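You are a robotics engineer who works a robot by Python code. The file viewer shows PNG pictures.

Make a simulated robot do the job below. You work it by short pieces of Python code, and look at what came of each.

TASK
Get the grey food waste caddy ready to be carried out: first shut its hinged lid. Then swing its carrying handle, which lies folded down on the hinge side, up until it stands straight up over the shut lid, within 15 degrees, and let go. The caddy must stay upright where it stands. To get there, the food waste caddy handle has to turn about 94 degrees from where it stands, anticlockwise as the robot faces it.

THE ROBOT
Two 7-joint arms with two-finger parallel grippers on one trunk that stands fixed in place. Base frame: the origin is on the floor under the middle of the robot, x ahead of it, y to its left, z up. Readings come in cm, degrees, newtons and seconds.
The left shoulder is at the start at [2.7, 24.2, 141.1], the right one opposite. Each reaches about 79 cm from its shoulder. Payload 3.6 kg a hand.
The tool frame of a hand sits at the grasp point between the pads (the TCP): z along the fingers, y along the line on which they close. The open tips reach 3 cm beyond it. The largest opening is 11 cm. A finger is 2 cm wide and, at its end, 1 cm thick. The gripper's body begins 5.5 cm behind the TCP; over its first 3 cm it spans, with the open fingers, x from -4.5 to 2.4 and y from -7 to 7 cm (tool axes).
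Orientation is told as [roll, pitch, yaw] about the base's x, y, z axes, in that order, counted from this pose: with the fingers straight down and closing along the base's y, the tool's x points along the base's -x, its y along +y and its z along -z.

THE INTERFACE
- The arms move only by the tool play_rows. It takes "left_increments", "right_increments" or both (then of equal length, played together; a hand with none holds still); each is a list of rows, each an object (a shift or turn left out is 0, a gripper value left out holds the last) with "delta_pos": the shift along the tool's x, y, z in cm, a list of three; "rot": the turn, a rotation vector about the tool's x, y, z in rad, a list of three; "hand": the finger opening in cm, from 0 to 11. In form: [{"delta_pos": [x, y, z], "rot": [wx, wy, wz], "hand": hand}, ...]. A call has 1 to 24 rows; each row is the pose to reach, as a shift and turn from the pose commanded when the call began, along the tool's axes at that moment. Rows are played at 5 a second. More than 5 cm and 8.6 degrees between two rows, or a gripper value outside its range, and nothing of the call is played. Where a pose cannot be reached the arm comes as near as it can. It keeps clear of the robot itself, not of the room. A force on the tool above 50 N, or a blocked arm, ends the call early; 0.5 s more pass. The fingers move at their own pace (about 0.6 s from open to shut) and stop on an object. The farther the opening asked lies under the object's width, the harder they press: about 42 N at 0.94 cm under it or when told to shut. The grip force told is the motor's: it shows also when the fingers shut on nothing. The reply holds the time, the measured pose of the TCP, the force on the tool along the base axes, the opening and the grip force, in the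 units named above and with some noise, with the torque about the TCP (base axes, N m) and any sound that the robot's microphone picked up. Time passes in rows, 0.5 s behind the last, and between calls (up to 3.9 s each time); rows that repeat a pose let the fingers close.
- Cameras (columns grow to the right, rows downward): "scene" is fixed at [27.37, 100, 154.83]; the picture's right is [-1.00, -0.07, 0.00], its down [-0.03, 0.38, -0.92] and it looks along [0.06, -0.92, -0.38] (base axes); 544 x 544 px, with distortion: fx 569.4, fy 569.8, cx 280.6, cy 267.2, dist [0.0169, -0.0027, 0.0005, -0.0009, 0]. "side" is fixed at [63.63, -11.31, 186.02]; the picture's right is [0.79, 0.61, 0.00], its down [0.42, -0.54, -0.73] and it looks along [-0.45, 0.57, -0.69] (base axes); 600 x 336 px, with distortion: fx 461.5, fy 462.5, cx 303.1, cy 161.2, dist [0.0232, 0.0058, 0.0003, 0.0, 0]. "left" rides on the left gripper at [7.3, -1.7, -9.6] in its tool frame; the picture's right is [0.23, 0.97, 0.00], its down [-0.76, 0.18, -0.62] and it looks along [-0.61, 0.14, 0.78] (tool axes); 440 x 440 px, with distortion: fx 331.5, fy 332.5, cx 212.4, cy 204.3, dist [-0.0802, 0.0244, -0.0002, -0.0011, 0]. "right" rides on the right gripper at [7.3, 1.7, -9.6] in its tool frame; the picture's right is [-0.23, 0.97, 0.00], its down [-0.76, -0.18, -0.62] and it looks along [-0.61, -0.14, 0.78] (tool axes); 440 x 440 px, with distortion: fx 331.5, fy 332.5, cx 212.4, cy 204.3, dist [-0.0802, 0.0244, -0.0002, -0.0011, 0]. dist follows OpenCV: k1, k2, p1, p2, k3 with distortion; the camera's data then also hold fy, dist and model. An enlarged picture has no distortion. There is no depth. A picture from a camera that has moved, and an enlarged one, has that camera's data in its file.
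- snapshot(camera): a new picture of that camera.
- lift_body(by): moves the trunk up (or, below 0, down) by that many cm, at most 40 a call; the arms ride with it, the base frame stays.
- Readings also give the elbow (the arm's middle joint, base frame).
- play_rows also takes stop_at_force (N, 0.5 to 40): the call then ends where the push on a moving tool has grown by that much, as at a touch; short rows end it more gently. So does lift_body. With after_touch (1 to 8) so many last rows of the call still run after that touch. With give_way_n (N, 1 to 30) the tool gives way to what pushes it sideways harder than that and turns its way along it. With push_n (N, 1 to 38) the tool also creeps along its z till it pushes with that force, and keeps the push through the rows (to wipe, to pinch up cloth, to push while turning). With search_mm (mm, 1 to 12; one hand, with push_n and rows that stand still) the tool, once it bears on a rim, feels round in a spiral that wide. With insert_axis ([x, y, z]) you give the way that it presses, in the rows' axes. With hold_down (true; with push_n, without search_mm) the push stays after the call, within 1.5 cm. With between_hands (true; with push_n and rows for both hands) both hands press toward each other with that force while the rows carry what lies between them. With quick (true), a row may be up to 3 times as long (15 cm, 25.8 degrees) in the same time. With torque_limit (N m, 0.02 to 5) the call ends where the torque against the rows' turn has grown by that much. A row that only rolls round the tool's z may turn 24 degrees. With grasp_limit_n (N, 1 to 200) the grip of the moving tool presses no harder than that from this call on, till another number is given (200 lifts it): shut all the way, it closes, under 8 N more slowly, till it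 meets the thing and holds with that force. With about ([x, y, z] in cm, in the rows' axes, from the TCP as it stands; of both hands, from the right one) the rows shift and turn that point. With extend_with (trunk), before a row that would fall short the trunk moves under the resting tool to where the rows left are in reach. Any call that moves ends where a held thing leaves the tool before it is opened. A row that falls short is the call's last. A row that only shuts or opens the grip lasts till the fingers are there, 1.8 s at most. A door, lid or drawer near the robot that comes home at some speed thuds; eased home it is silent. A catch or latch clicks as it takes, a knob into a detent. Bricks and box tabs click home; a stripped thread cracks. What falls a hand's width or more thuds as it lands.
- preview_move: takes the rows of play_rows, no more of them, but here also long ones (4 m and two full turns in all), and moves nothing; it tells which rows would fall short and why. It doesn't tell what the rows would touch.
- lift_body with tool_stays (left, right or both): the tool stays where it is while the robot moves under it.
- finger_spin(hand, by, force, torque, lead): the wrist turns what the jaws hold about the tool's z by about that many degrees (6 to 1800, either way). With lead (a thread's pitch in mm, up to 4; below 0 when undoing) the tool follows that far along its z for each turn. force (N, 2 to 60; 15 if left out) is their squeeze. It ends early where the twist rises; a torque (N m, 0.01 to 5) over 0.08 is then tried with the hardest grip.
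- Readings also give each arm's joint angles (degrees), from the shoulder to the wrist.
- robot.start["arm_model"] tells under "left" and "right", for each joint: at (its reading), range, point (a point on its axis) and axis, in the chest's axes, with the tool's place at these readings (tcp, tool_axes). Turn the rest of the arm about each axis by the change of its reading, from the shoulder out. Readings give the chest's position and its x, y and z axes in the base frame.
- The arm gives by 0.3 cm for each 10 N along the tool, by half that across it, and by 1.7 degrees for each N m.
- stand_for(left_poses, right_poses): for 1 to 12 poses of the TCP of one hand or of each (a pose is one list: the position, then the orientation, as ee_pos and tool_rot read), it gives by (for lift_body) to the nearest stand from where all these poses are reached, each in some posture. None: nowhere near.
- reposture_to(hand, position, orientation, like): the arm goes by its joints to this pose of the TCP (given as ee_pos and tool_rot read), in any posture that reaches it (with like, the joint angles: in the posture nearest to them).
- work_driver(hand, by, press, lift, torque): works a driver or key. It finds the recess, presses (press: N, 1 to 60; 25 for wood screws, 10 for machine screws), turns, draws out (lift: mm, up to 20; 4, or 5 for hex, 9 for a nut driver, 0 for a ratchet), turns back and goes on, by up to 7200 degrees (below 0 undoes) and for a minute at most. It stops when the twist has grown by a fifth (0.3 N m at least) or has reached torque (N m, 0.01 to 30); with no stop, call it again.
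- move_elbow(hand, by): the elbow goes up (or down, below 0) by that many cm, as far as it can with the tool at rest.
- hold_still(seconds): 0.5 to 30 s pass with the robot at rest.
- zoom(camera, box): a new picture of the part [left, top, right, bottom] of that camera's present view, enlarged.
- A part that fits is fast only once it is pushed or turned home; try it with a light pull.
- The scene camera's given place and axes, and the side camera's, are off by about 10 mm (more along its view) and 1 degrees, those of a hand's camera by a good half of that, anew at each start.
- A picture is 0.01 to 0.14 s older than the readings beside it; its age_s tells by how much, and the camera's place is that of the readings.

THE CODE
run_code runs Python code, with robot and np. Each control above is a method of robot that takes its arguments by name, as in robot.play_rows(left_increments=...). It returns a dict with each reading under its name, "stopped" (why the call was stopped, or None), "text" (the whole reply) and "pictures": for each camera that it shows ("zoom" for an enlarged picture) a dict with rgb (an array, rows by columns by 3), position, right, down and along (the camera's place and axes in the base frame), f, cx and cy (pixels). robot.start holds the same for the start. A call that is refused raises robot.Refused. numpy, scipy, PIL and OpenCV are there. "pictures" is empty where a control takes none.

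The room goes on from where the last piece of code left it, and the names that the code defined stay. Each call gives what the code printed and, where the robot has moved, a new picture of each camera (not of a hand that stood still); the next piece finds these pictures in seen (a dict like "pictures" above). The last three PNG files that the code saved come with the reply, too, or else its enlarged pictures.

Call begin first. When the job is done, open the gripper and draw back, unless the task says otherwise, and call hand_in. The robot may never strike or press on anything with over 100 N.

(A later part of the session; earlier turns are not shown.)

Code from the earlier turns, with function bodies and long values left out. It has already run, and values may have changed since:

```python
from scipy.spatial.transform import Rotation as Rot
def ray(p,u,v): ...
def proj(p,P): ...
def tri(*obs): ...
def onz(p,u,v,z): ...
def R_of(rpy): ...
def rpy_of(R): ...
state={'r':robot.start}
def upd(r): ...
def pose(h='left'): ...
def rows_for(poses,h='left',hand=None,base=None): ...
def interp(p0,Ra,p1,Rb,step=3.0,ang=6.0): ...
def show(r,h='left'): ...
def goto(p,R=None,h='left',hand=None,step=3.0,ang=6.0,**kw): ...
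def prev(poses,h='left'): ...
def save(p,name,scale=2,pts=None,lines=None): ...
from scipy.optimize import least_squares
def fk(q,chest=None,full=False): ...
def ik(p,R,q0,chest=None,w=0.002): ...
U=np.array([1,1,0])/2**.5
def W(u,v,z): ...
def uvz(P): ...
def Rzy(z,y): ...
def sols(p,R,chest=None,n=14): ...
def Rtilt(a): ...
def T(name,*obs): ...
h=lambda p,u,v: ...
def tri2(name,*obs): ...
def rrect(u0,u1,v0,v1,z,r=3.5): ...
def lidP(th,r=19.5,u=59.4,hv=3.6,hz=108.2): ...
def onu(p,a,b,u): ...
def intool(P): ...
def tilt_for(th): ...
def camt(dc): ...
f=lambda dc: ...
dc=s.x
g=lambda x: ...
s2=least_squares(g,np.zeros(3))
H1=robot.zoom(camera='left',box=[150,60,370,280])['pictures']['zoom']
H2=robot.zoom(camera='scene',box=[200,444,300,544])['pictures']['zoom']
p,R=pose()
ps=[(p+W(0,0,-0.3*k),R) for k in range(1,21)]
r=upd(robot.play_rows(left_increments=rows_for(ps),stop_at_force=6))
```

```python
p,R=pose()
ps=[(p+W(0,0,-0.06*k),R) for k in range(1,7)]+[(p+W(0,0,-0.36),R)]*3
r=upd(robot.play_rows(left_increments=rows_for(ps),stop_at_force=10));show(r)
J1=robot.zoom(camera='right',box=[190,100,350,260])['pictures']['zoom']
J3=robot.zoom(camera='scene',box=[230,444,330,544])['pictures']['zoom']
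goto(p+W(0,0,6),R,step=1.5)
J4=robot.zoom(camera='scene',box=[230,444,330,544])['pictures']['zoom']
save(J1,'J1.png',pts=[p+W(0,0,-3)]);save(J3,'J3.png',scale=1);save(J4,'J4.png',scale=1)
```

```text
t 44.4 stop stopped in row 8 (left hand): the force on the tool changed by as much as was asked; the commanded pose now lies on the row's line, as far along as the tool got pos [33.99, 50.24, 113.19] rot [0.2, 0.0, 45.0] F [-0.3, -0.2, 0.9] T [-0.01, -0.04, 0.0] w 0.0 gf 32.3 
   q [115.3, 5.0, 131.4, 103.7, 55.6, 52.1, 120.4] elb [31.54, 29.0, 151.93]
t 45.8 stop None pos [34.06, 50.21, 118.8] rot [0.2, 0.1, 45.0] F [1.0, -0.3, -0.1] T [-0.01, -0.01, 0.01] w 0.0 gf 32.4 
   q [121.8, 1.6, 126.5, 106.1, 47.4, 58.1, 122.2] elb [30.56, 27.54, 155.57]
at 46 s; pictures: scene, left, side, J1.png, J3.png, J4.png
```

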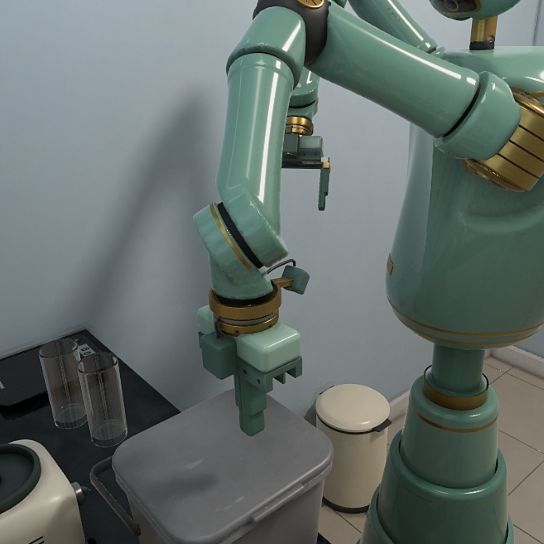

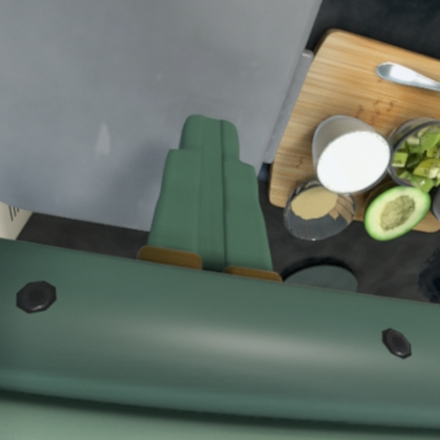

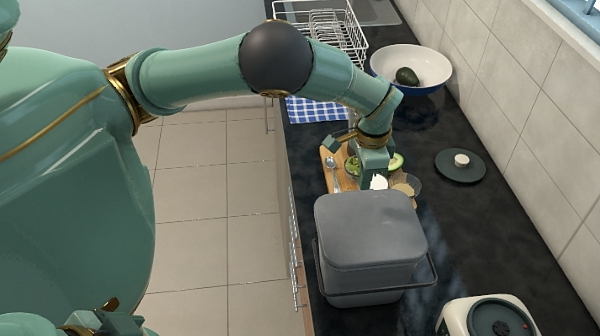

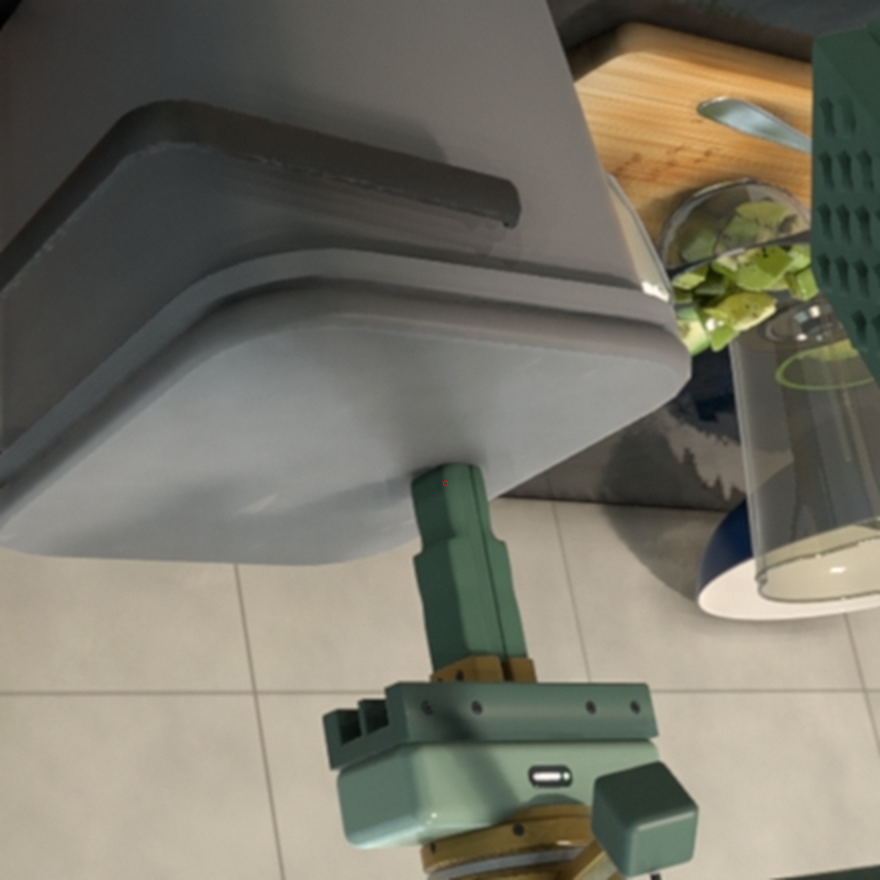

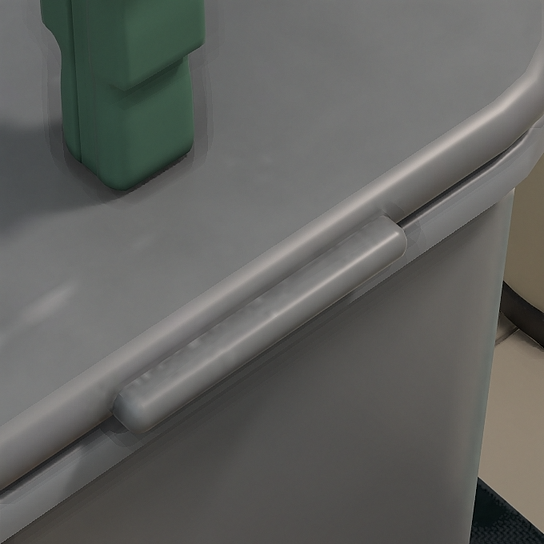

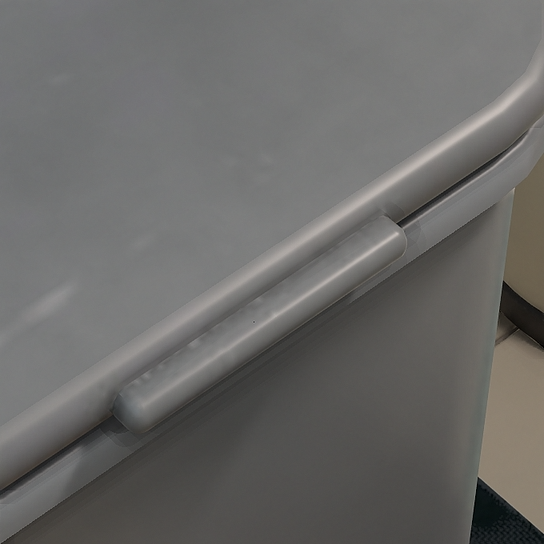

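```python
PV,PZ,HR=-6.2,106.3,12.85
def hpose(ph,off=1.6,pv=None,pz=None,hr=None,u=59.4,lag=0):
    pv=PV if pv is None else pv;pz=PZ if pz is None else pz;hr=HR if hr is None else hr
    t=np.radians(ph);R=Rtilt(ph-lag);B=W(u,pv+hr*np.cos(t),pz+hr*np.sin(t))
    return B-R[:,2]*off,R
goto(W(59.4,7.0,116),Rtilt(-4),hand=2.6,step=2.5)
q0=np.array(state['r']['left_joint angles'])
for dz in (0,-10):
    ch=np.array(state['r']['chest position'])+[0,0,dz];q=q0.copy();print(dz)
    for ph in (-4,20,45,70,90):
        q,e=ik(*hpose(ph),q,ch);print(ph,q.round(0),round(e,2),uvz(fk(q,ch,True)[2][3]))
prev([hpose(ph) for ph in np.linspace(-4,90,20)]+[hpose(90,off=8)])
K1=robot.zoom(camera='left',box=[110,0,390,280])['pictures']['zoom']
save(K1,'K1.png',lines=[[W(50,6.64,105.4),W(70,6.64,105.4)]])
```

```text
t 47.9 stop None pos [46.82, 37.09, 116.04] rot [4.1, 0.0, 45.1] F [0.1, -0.4, -0.4] T [-0.02, 0.01, 0.02] w 2.59 gf 0.0 
   q [110.4, -18.8, 129.6, 89.1, 44.7, 68.3, 151.1] elb [31.99, 16.28, 149.42]
0
-4 [ 99. -16. 132.  83.  53.  60. 153.] 0.0 [ 36.24  10.88 143.09]
20 [114.  -3. 141.  97.  70.  62. 121.] 0.0 [ 40.27   5.63 150.69]
45 [123.  17. 144. 103.  68.  77.  94.] 0.0 [ 45.32  -4.58 154.23]
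70 [122.  36. 144.  99.  54. 103.  74.] 0.0 [ 48.6  -13.86 151.27]
90 [104.  40. 144.  88.  26. 159.  34.] 0.01 [ 50.3  -14.1  143.51]
-10
-4 [111. -19. 129.  89.  44.  69. 151.] 0.0 [ 33.98  10.92 139.51]
20 [126.  -7. 136. 101.  56.  70. 127.] 0.0 [ 36.76   4.91 147.04]
45 [139.  13. 138. 107.  57.  78. 106.] 0.0 [ 40.82  -6.06 151.43]
70 [148.  37. 138. 105.  46.  90.  91.] 0.0 [ 43.79 -19.11 149.71]
90 [155.  56. 137.  99.  34. 103.  84.] 0.0 [ 44.52 -28.03 143.95]
every row is in reach
at 48 s; pictures: scene, left, side, K1.png
```

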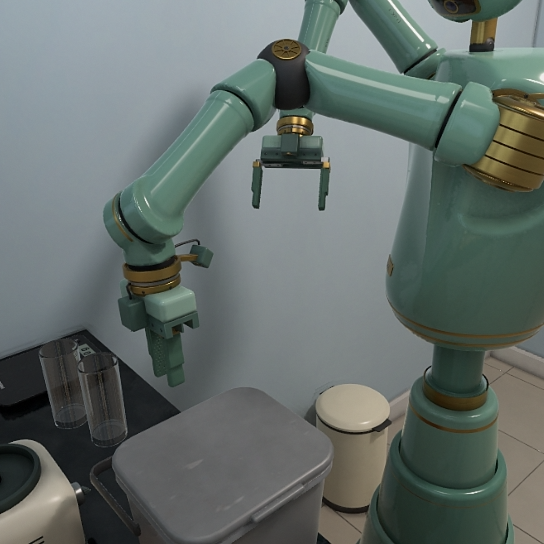

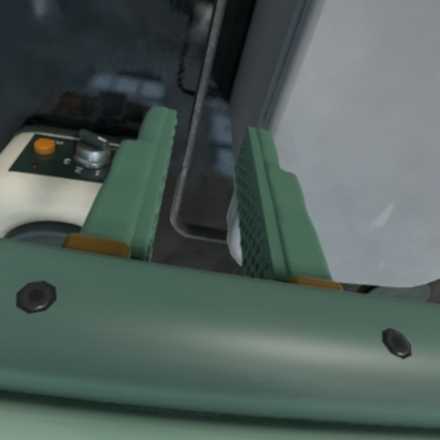

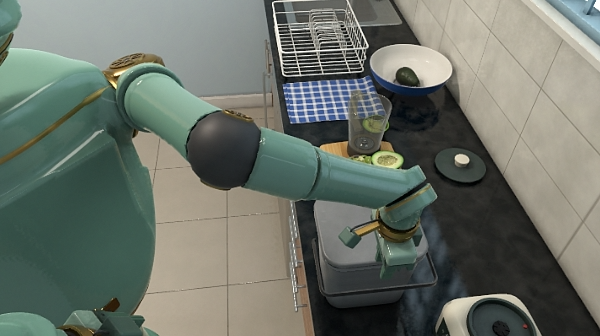

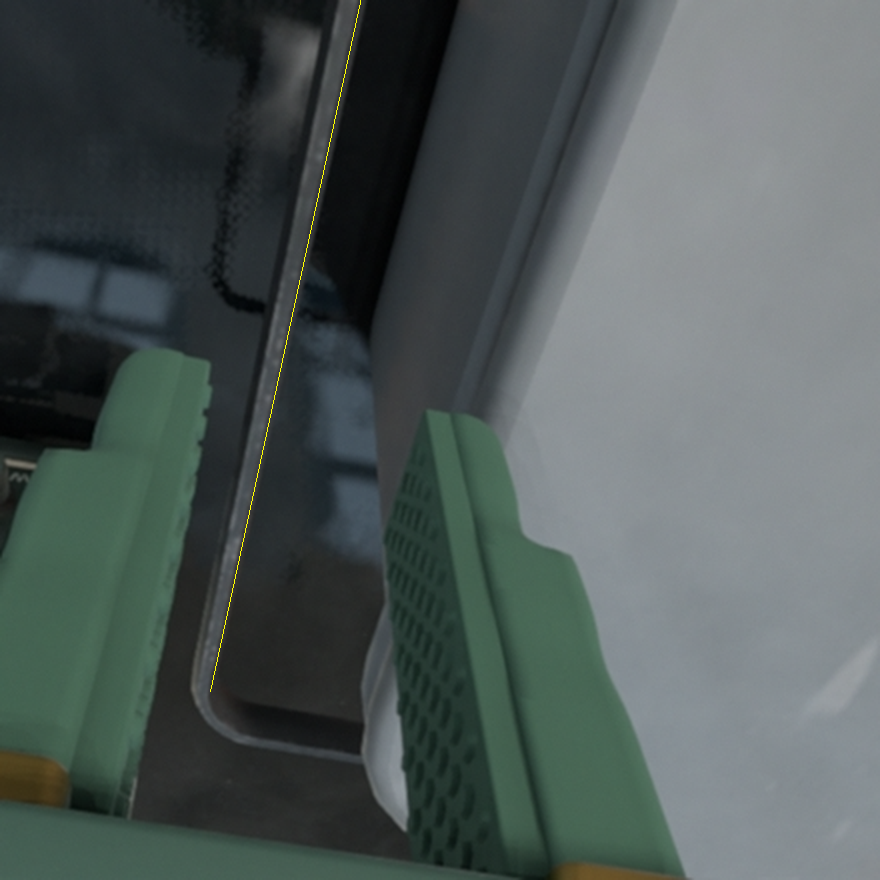

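```python
r=upd(robot.lift_body(by=-9,tool_stays='left'));show(r);print(r['chest position'],r['right_ee_pos'])
PV,PZ,HR=-6.2,106.3,12.98
pp,R=hpose(-4,off=8.5);goto(pp,R,hand=1.9,step=1.0)
pp,R=hpose(-4,off=1.5);print(uvz(pp))
r=goto(pp,R,hand=1.9,step=0.5,stop_at_force=3)
K2=robot.zoom(camera='left',box=[110,40,330,260])['pictures']['zoom']
K3=robot.zoom(camera='side',box=[330,230,440,320])['pictures']['zoom']
save(K2,'K2.png',lines=[[W(50,6.75,105.4),W(70,6.75,105.4)]]);save(K3,'K3.png',scale=1)
```

```text
t 49.8 stop None pos [46.82, 37.05, 116.24] rot [4.1, 0.0, 45.0] F [0.0, 0.4, 0.7] T [-0.01, 0.02, -0.03] w 2.59 gf 0.0 
   q [122.7, -21.3, 126.9, 93.2, 35.2, 77.3, 148.4] elb [30.25, 15.24, 145.62]
[1.99, 0.01, 132.21] [33.04, -1.85, 118.2]
t 50.8 stop None pos [47.27, 36.8, 113.78] rot [4.2, 0.0, 45.0] F [-0.7, 0.0, 0.0] T [0.0, -0.02, 0.01] w 1.93 gf 0.1 
   q [119.6, -21.4, 127.2, 92.6, 38.5, 75.2, 148.9] elb [31.46, 14.86, 144.12]
[ 59.4    6.85 106.89]
t 54.0 stop None pos [46.72, 37.04, 106.87] rot [3.9, 0.2, 45.1] F [-0.3, -0.7, -0.2] T [0.05, 0.02, 0.0] w 1.93 gf 0.0 
   q [112.0, -19.7, 129.3, 92.3, 47.5, 67.2, 148.4] elb [32.8, 15.83, 140.4]
at 54 s; pictures: scene, right, left, side, K2.png, K3.png
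```

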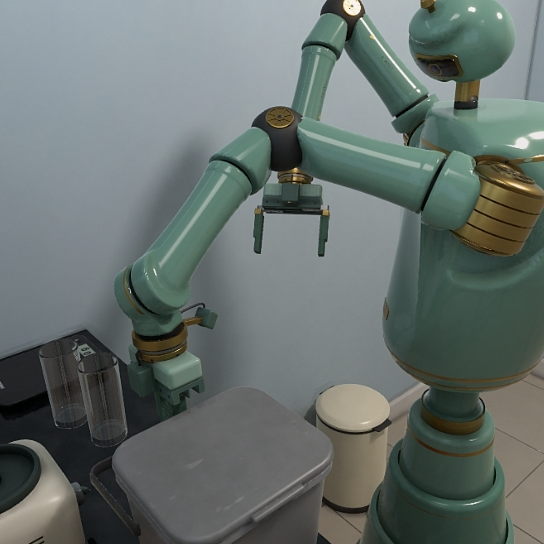

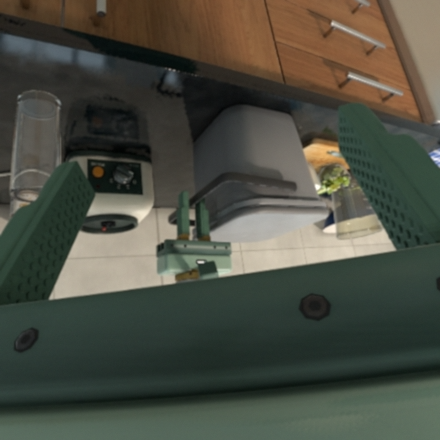

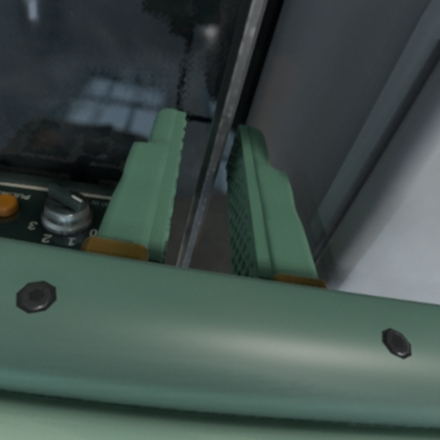

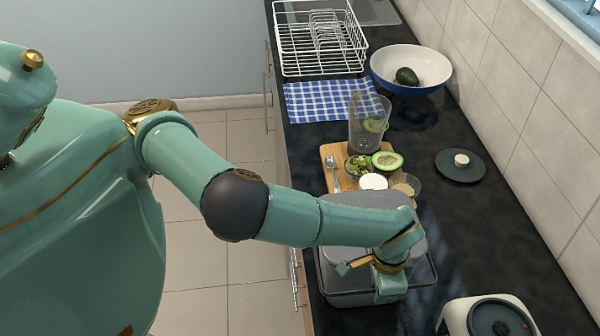

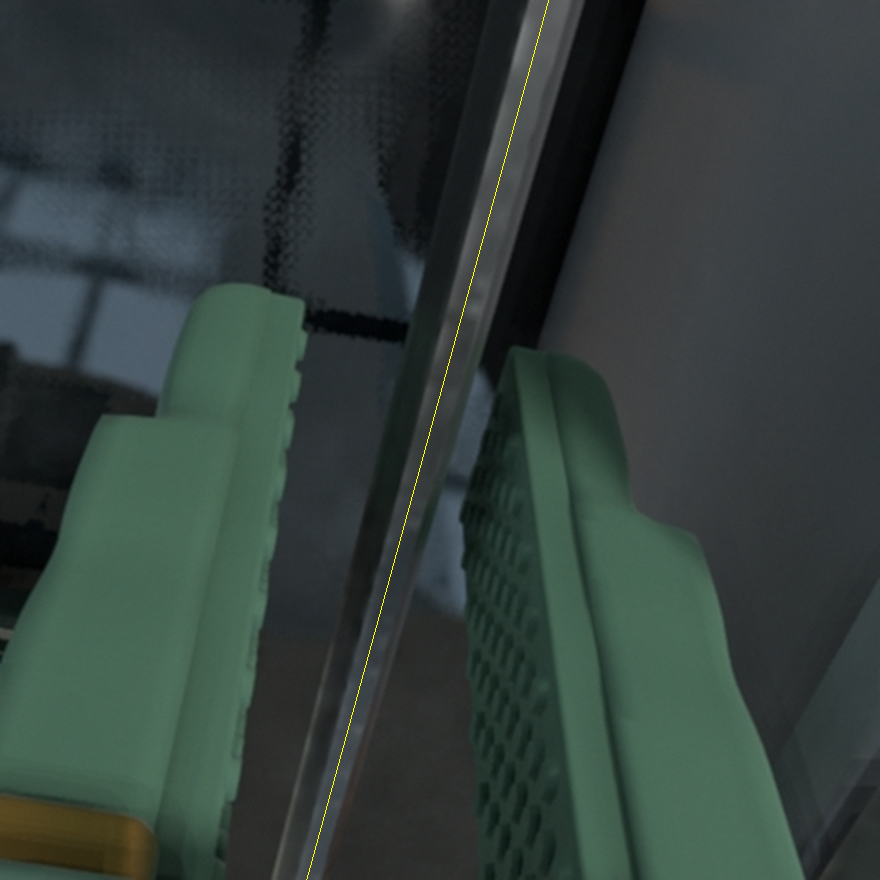

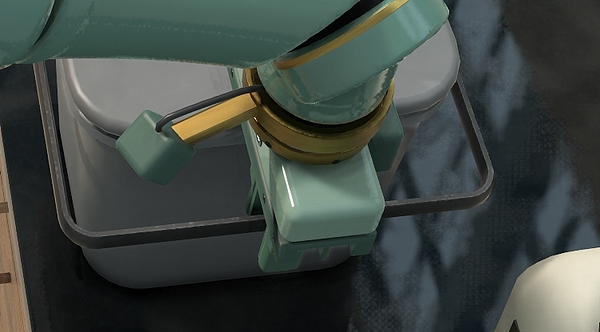

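```python
r=upd(robot.play_rows(left_increments=[{'hand':0.0}]*7,grasp_limit_n=12));show(r)
M1=robot.zoom(camera='right',box=[150,140,310,300])['pictures']['zoom']
p,R=pose()
save(M1,'M1.png',pts=[p,p+R[:,2]*3,W(47.3,PV,PZ)])
```

```text
t 56.1 stop None pos [46.8, 37.11, 106.93] rot [3.9, -0.2, 44.7] F [-0.2, 1.3, 0.5] T [0.02, 0.01, 0.03] w 0.65 gf 11.6 
   q [112.2, -19.8, 129.4, 92.8, 48.1, 66.8, 147.8] elb [33.06, 15.63, 140.12]
at 56 s; pictures: scene, left, side, M1.png
```

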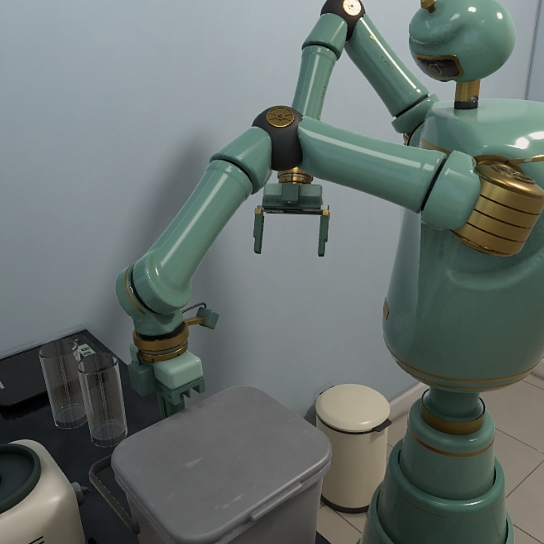

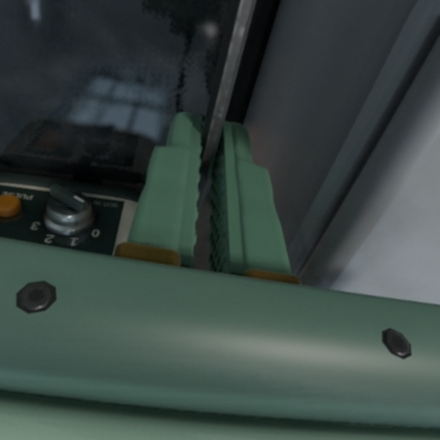

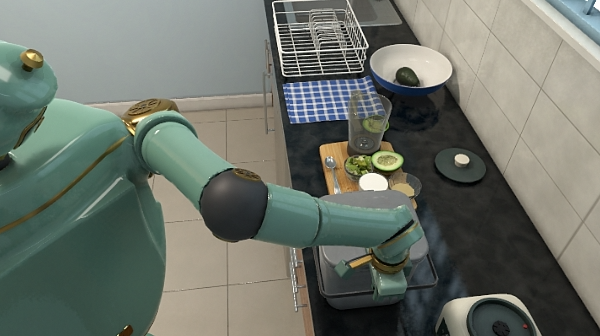

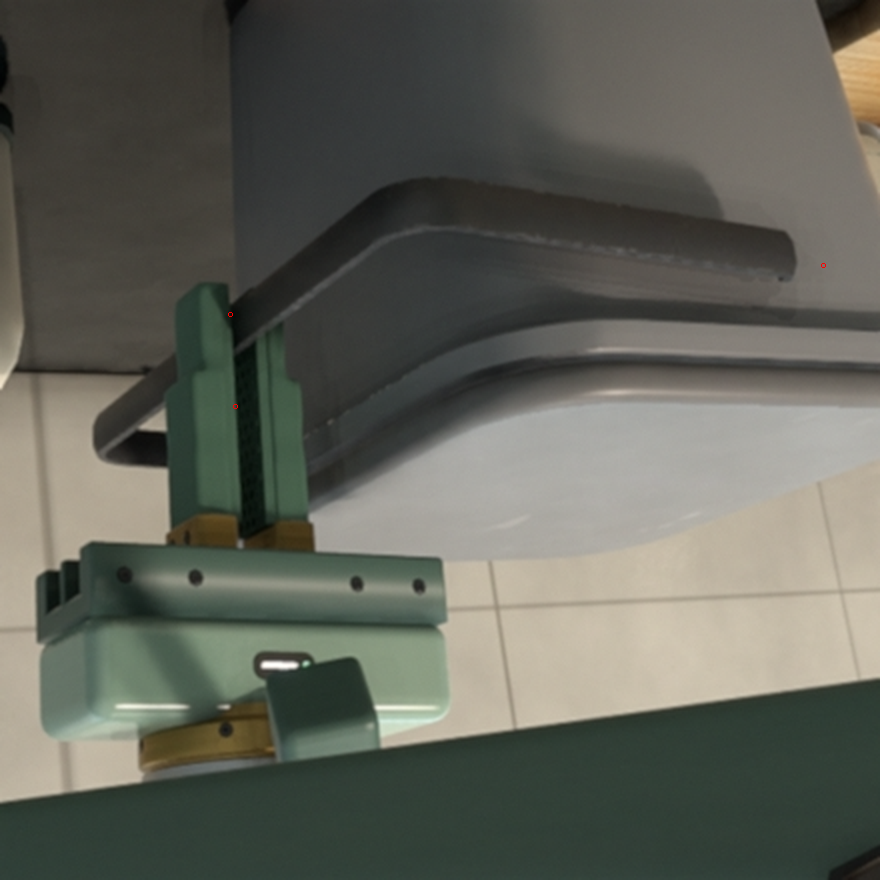

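```python
pg,Rg=pose()
piv=W(59.4,-6.0,106.2)
def swing(d):
    Q=Rot.from_rotvec(-U*np.radians(d)).as_matrix()
    return piv+Q@(pg-piv),Q@Rg
print(uvz(swing(94)[0]),rpy_of(swing(94)[1]))
ps=[swing(d) for d in np.arange(2,48.1,2)]
r=prev(ps)
if 'every row is in reach' in r['text']:
    r=upd(robot.play_rows(left_increments=rows_for(ps),stop_at_force=8));show(r)
M2=robot.zoom(camera='right',box=[160,90,360,290])['pictures']['zoom']
save(M2,'M2.png')
```

```text
[ 59.33  -7.62 118.97] [-90.10107247  -0.28531594  45.2204424 ]
every row is in reach
t 61.3 stop None pos [43.32, 40.55, 116.12] rot [-44.3, -0.2, 45.2] F [-0.1, 0.4, -0.5] T [0.06, -0.02, 0.03] w 0.65 gf 12.0 
   q [133.9, 7.9, 133.3, 109.2, 60.6, 87.2, 97.5] elb [28.58, 30.5, 150.81]
at 61 s; pictures: scene, left, side, M2.png
```

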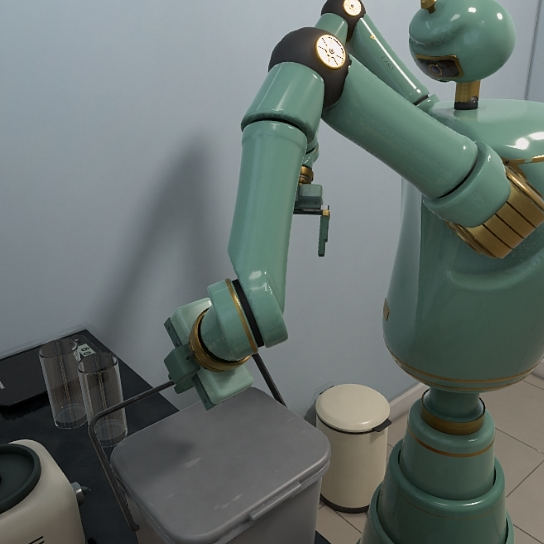

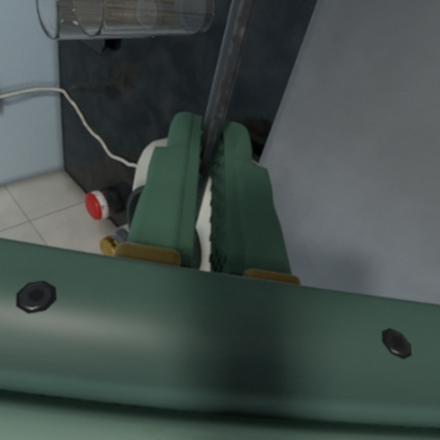

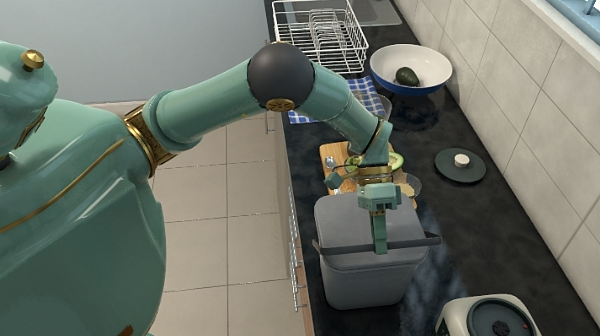

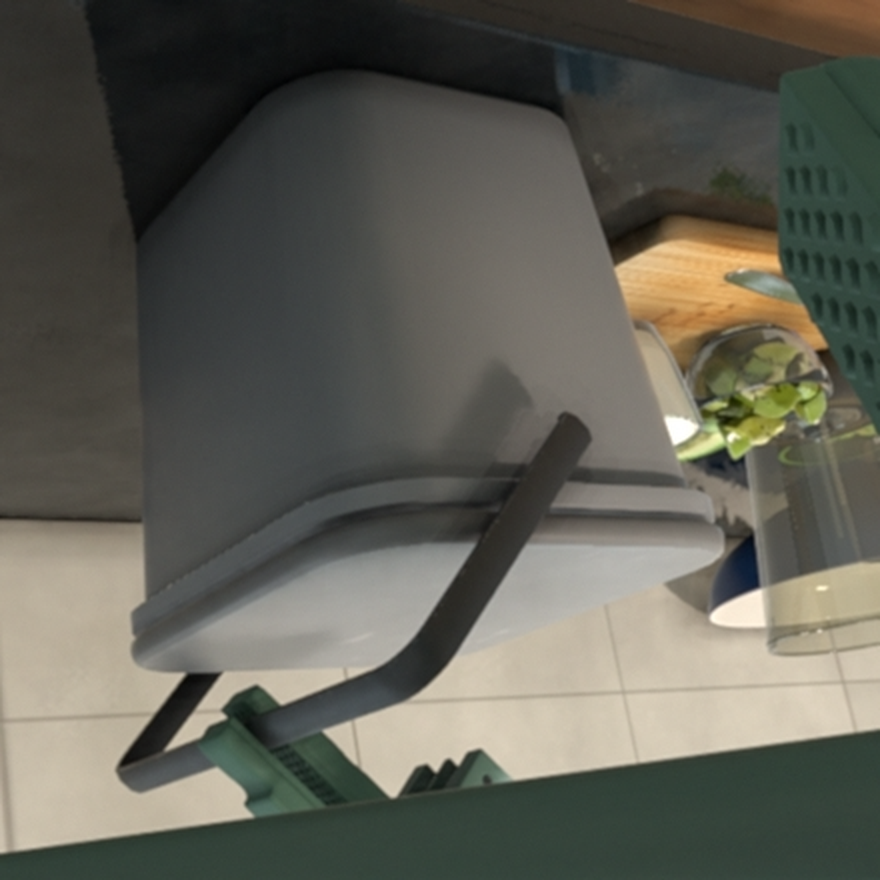

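```python
ps=[swing(d) for d in np.arange(50,94.1,2)]
r=prev(ps)
if 'every row is in reach' in r['text']:
    r=upd(robot.play_rows(left_increments=rows_for(ps),stop_at_force=8));show(r)
M3=robot.zoom(camera='right',box=[160,90,360,290])['pictures']['zoom']
M4=robot.zoom(camera='scene',box=[90,310,344,544])['pictures']['zoom']
save(M3,'M3.png');save(M4,'M4.png')
```

```text
every row is in reach
t 66.6 stop None pos [36.71, 47.43, 119.03] rot [-89.9, -0.3, 45.1] F [-0.4, 0.2, -3.9] T [0.07, 0.07, 0.02] w 0.66 gf 11.8 
   q [149.9, 53.6, 136.6, 99.3, 33.7, 110.8, 75.2] elb [15.09, 50.56, 144.93]
at 67 s; pictures: scene, left, side, M3.png, M4.png
```

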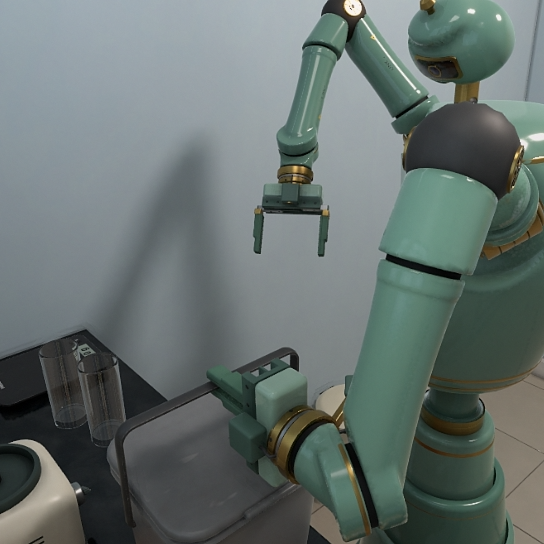

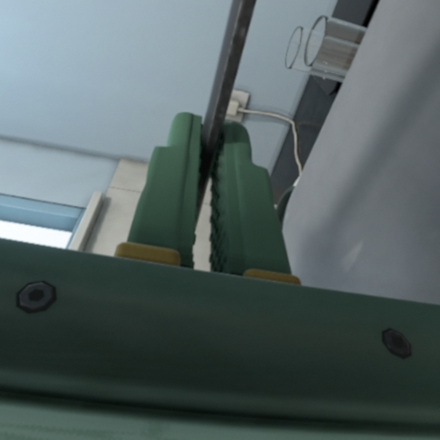

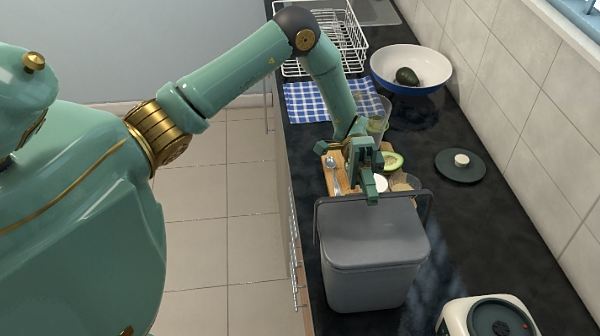

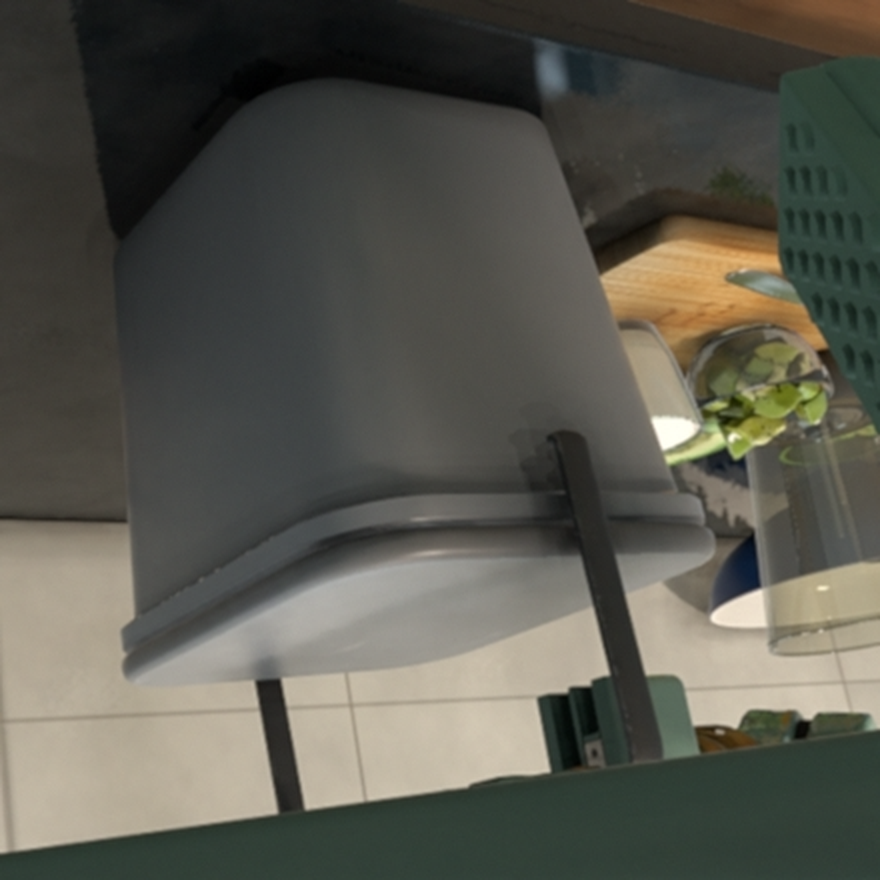

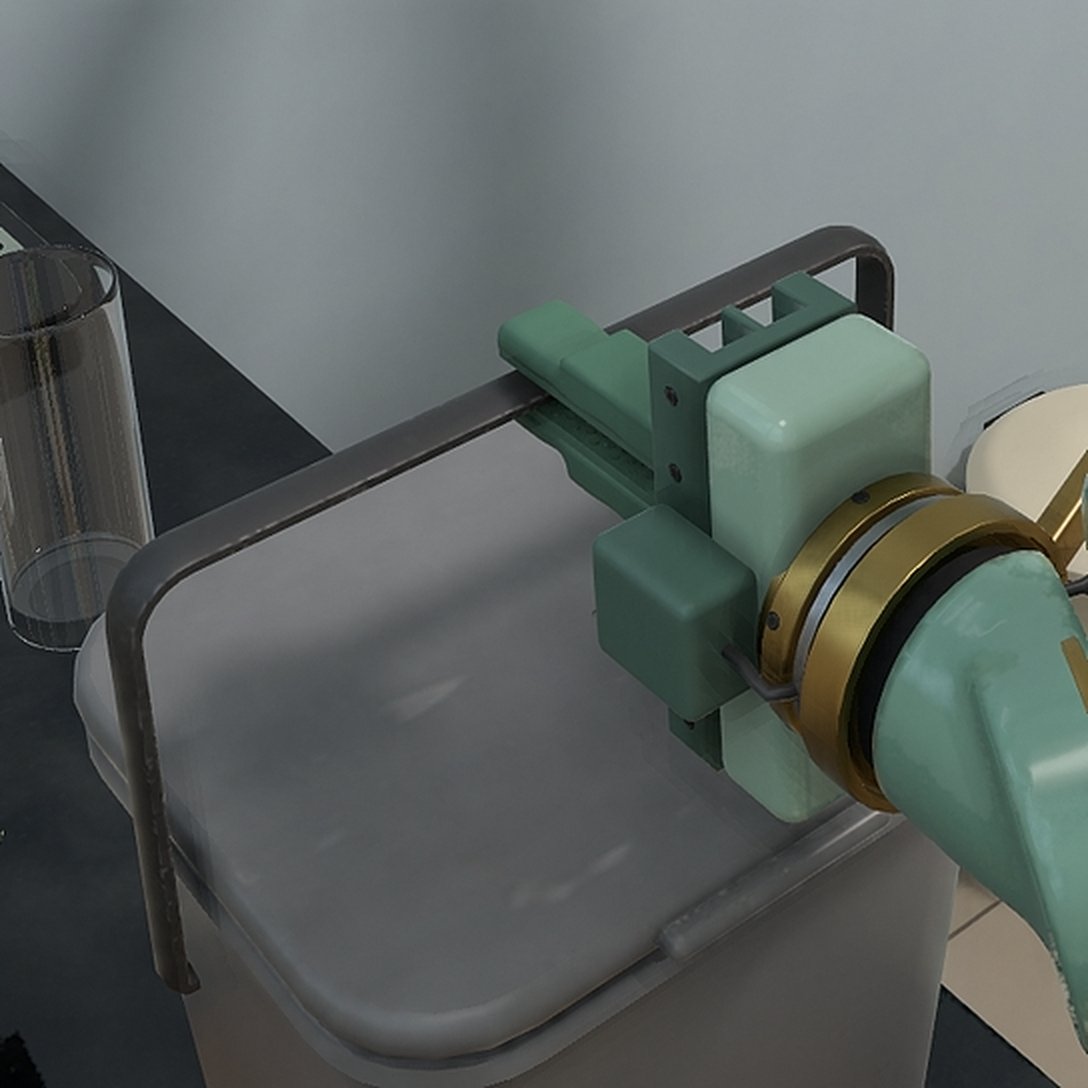

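```python
p,R=pose()
r=upd(robot.hold_still(seconds=1));show(r)
ps=[(p+W(0,-0.2*k,-0.05*k),R) for k in range(1,5)]+[(p+W(0,-0.8,-0.2),R)]*3
r=upd(robot.play_rows(left_increments=rows_for(ps)));show(r)
for i in range(8):
    if r['left_force'][2]>-0.8: break
    r=upd(robot.play_rows(left_increments=[{'delta_pos':(R.T@np.array([0,0,-0.12])).tolist()}]*5));show(r)
M5=robot.zoom(camera='right',box=[160,90,360,290])['pictures']['zoom']
save(M5,'M5.png')
```

```text
t 67.6 stop None pos [36.7, 47.43, 119.02] rot [-89.9, -0.5, 45.0] F [-0.1, -0.3, -4.1] T [0.02, 0.09, 0.0] w 0.66 gf 12.1 
   q [149.9, 53.7, 136.6, 99.3, 33.7, 110.8, 75.2] elb [15.09, 50.56, 144.93]
t 69.2 stop None pos [36.23, 48.05, 118.6] rot [-90.2, 0.1, 45.4] F [1.0, 0.0, -3.8] T [0.07, 0.11, 0.0] w 0.66 gf 12.0 
   q [150.1, 54.6, 135.7, 98.7, 32.9, 111.7, 75.0] elb [14.58, 50.86, 144.63]
t 70.3 stop None pos [36.19, 47.85, 118.57] rot [-90.2, -0.1, 45.4] F [0.7, -0.7, -3.6] T [0.07, 0.01, 0.0] w 0.66 gf 12.4 
   q [150.0, 54.8, 135.8, 98.6, 32.8, 111.6, 74.9] elb [14.53, 50.84, 144.43]
t 71.4 stop None pos [36.14, 47.86, 118.55] rot [-90.5, 0.0, 45.4] F [0.5, -0.1, 2.1] T [0.02, -0.06, -0.01] w 0.66 gf 12.0 
   q [150.0, 55.0, 135.9, 98.5, 32.7, 111.7, 74.8] elb [14.69, 50.73, 144.3]
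at 71 s; pictures: scene, left, side, M5.png
```

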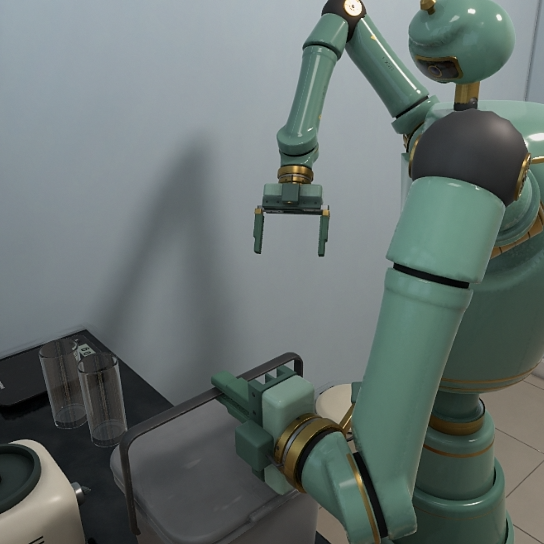

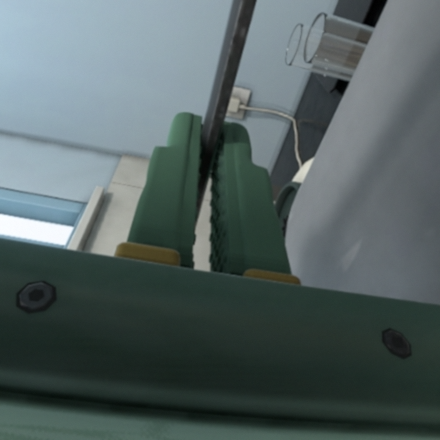

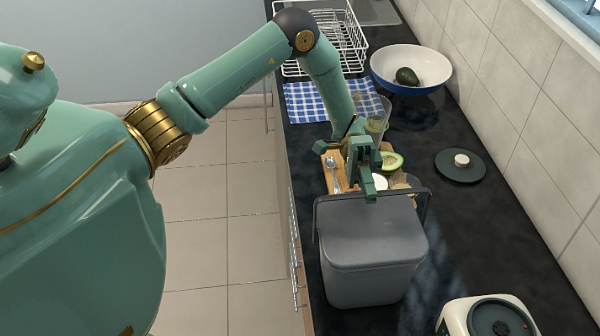

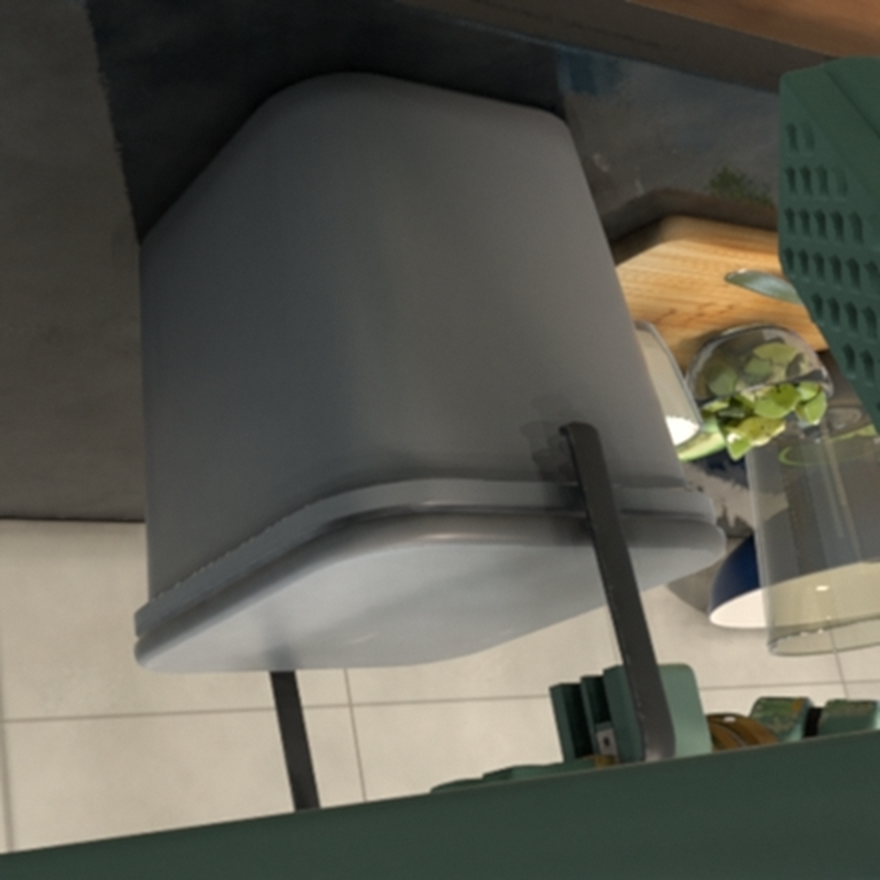

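```python
p,R=pose()
r=upd(robot.play_rows(left_increments=[{'hand':w} for w in (1.0,1.5,2.2,3.0,3.0,3.0)]));show(r)
p,R=pose()
goto(p+W(0,-6,0.2),R,step=1.0)
N0=robot.zoom(camera='scene',box=[90,310,344,544])['pictures']['zoom']
goto(W(57,-17,130),Rtilt(55),step=2)
save(N0,'N0.png')
```

```text
t 73.7 stop None pos [36.16, 47.84, 118.54] rot [-90.3, 0.0, 45.3] F [0.3, 0.6, -0.4] T [-0.01, 0.0, 0.03] w 3.05 gf 0.0 
   q [149.9, 54.8, 135.9, 98.5, 32.8, 111.7, 74.9] elb [14.39, 50.7, 144.3]
t 76.1 stop None pos [32.01, 52.23, 118.85] rot [-90.3, 0.0, 45.3] F [0.5, -0.9, 0.3] T [-0.01, 0.01, -0.02] w 3.05 gf 0.1 
   q [153.5, 58.2, 126.7, 92.5, 22.7, 122.5, 71.2] elb [12.45, 51.84, 143.84]
t 77.8 stop None pos [28.2, 52.05, 129.99] rot [-54.7, 0.1, 44.8] F [-0.1, 0.2, -0.4] T [0.0, -0.01, 0.04] w 3.05 gf 0.0 
   q [152.7, 21.5, 102.3, 102.5, 18.0, 126.0, 76.1] elb [18.5, 38.45, 155.58]
at 78 s; pictures: scene, left, side, N0.png
```

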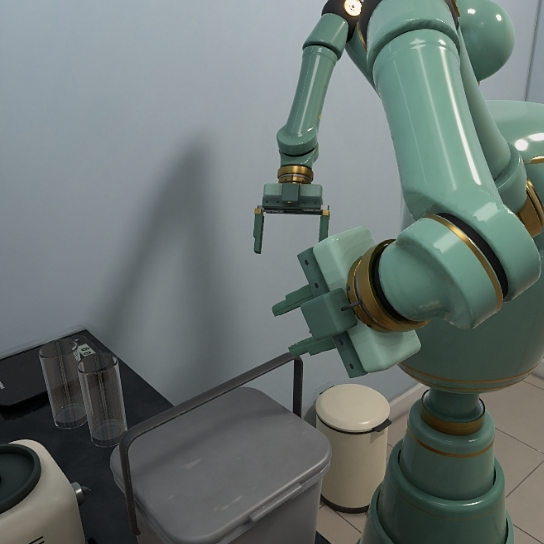

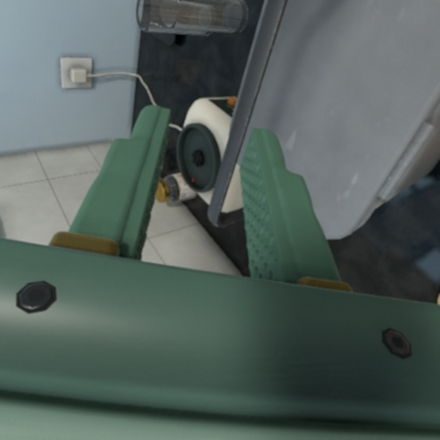

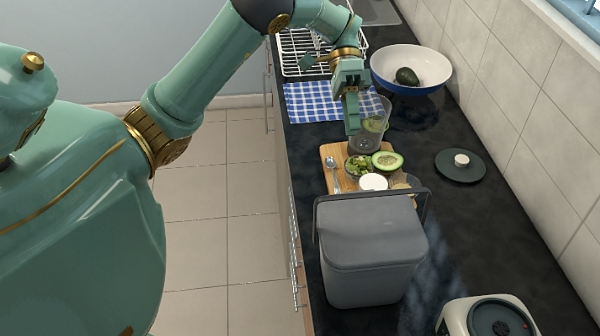

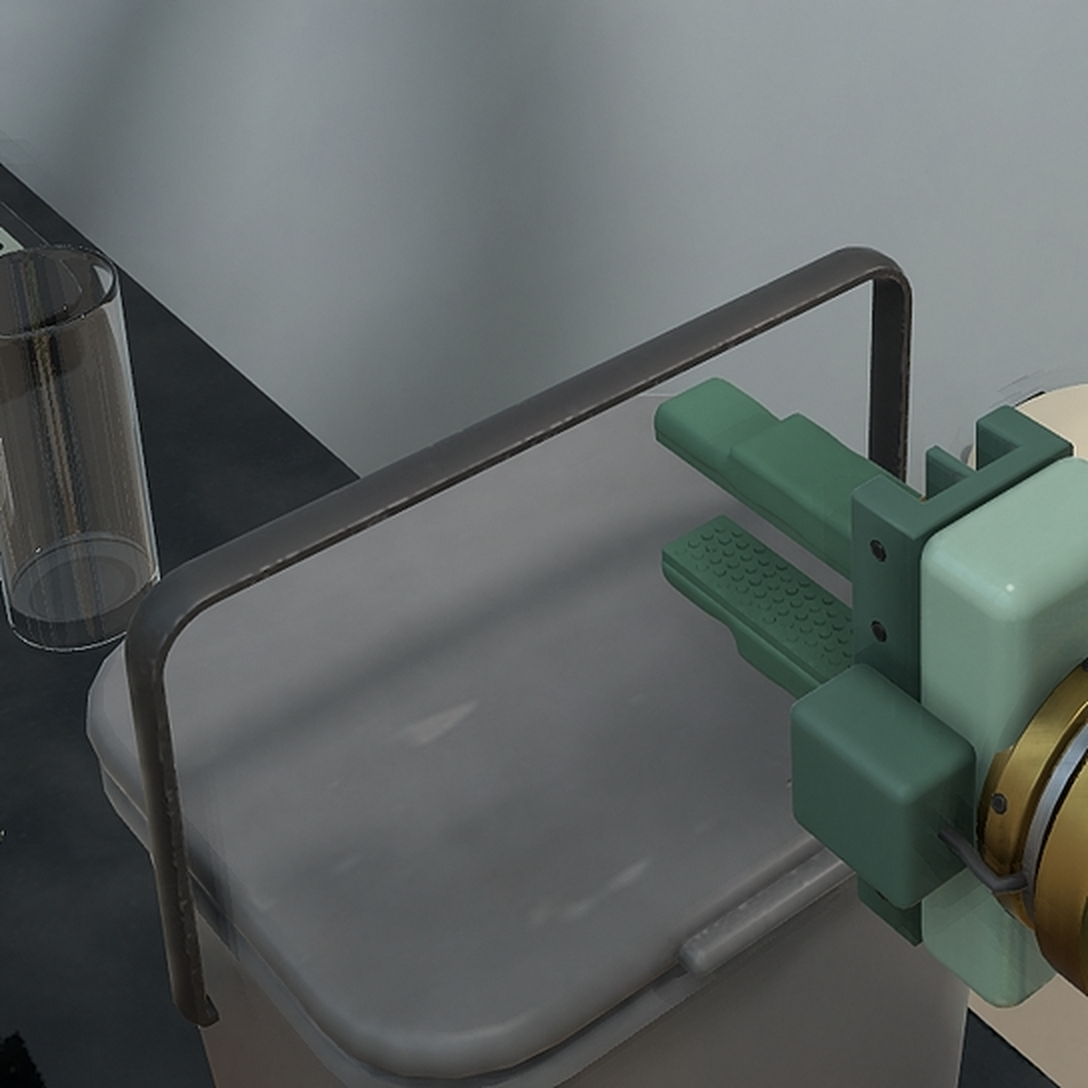

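```python
goto(W(50,-10,137),Rtilt(10),step=2.5,hand=11)
r=upd(robot.hold_still(seconds=10));show(r)
O1=robot.zoom(camera='scene',box=[90,310,344,544])['pictures']['zoom']
O2=robot.zoom(camera='right',box=[160,90,360,290])['pictures']['zoom']
O3=robot.zoom(camera='side',box=[290,160,480,336])['pictures']['zoom']
def lean(p,bot,top,u):
    a=onu(p,*bot,u);b=onu(p,*top,u);print(a,b,'lean deg',round(np.degrees(np.arctan2(b[1]-a[1],b[2]-a[2])),1))
lean(O1,(192/2,1000/2),(146/2,670/2),71.3)
lean(O2,(582/2,435/2),(655/2,735/2),47.3)
vl=[[W(u,-6.0,105.7),W(u,-6.0,118.5)] for u in (47.3,71.3)]
save(O1,'O1.png',lines=vl);save(O2,'O2.png',lines=vl);save(O3,'O3.png',lines=vl)
```

```text
t 80.0 stop None pos [28.43, 42.62, 136.81] rot [-10.2, 0.0, 45.3] F [-0.8, 0.8, -0.5] T [-0.05, -0.04, -0.01] w 11.0 gf 0.0 
   q [138.4, -20.4, 88.0, 112.1, 9.8, 120.5, 92.1] elb [25.09, 16.03, 153.46]
t 90.0 stop None pos [28.45, 42.49, 136.92] rot [-10.1, -0.1, 45.3] F [-0.9, -0.8, -0.6] T [0.0, -0.01, -0.02] w 11.0 gf 0.0 
   q [138.4, -20.5, 87.9, 112.1, 9.9, 120.4, 92.2] elb [25.09, 16.03, 153.46]
[ 71.3   -5.86 104.53] [ 71.3   -5.7  114.97] lean deg 0.9
[ 47.3   -4.88 106.44] [ 47.3   -5.18 117.15] lean deg -1.6
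at 90 s; pictures: scene, left, side, O1.png, O2.png, O3.png
```

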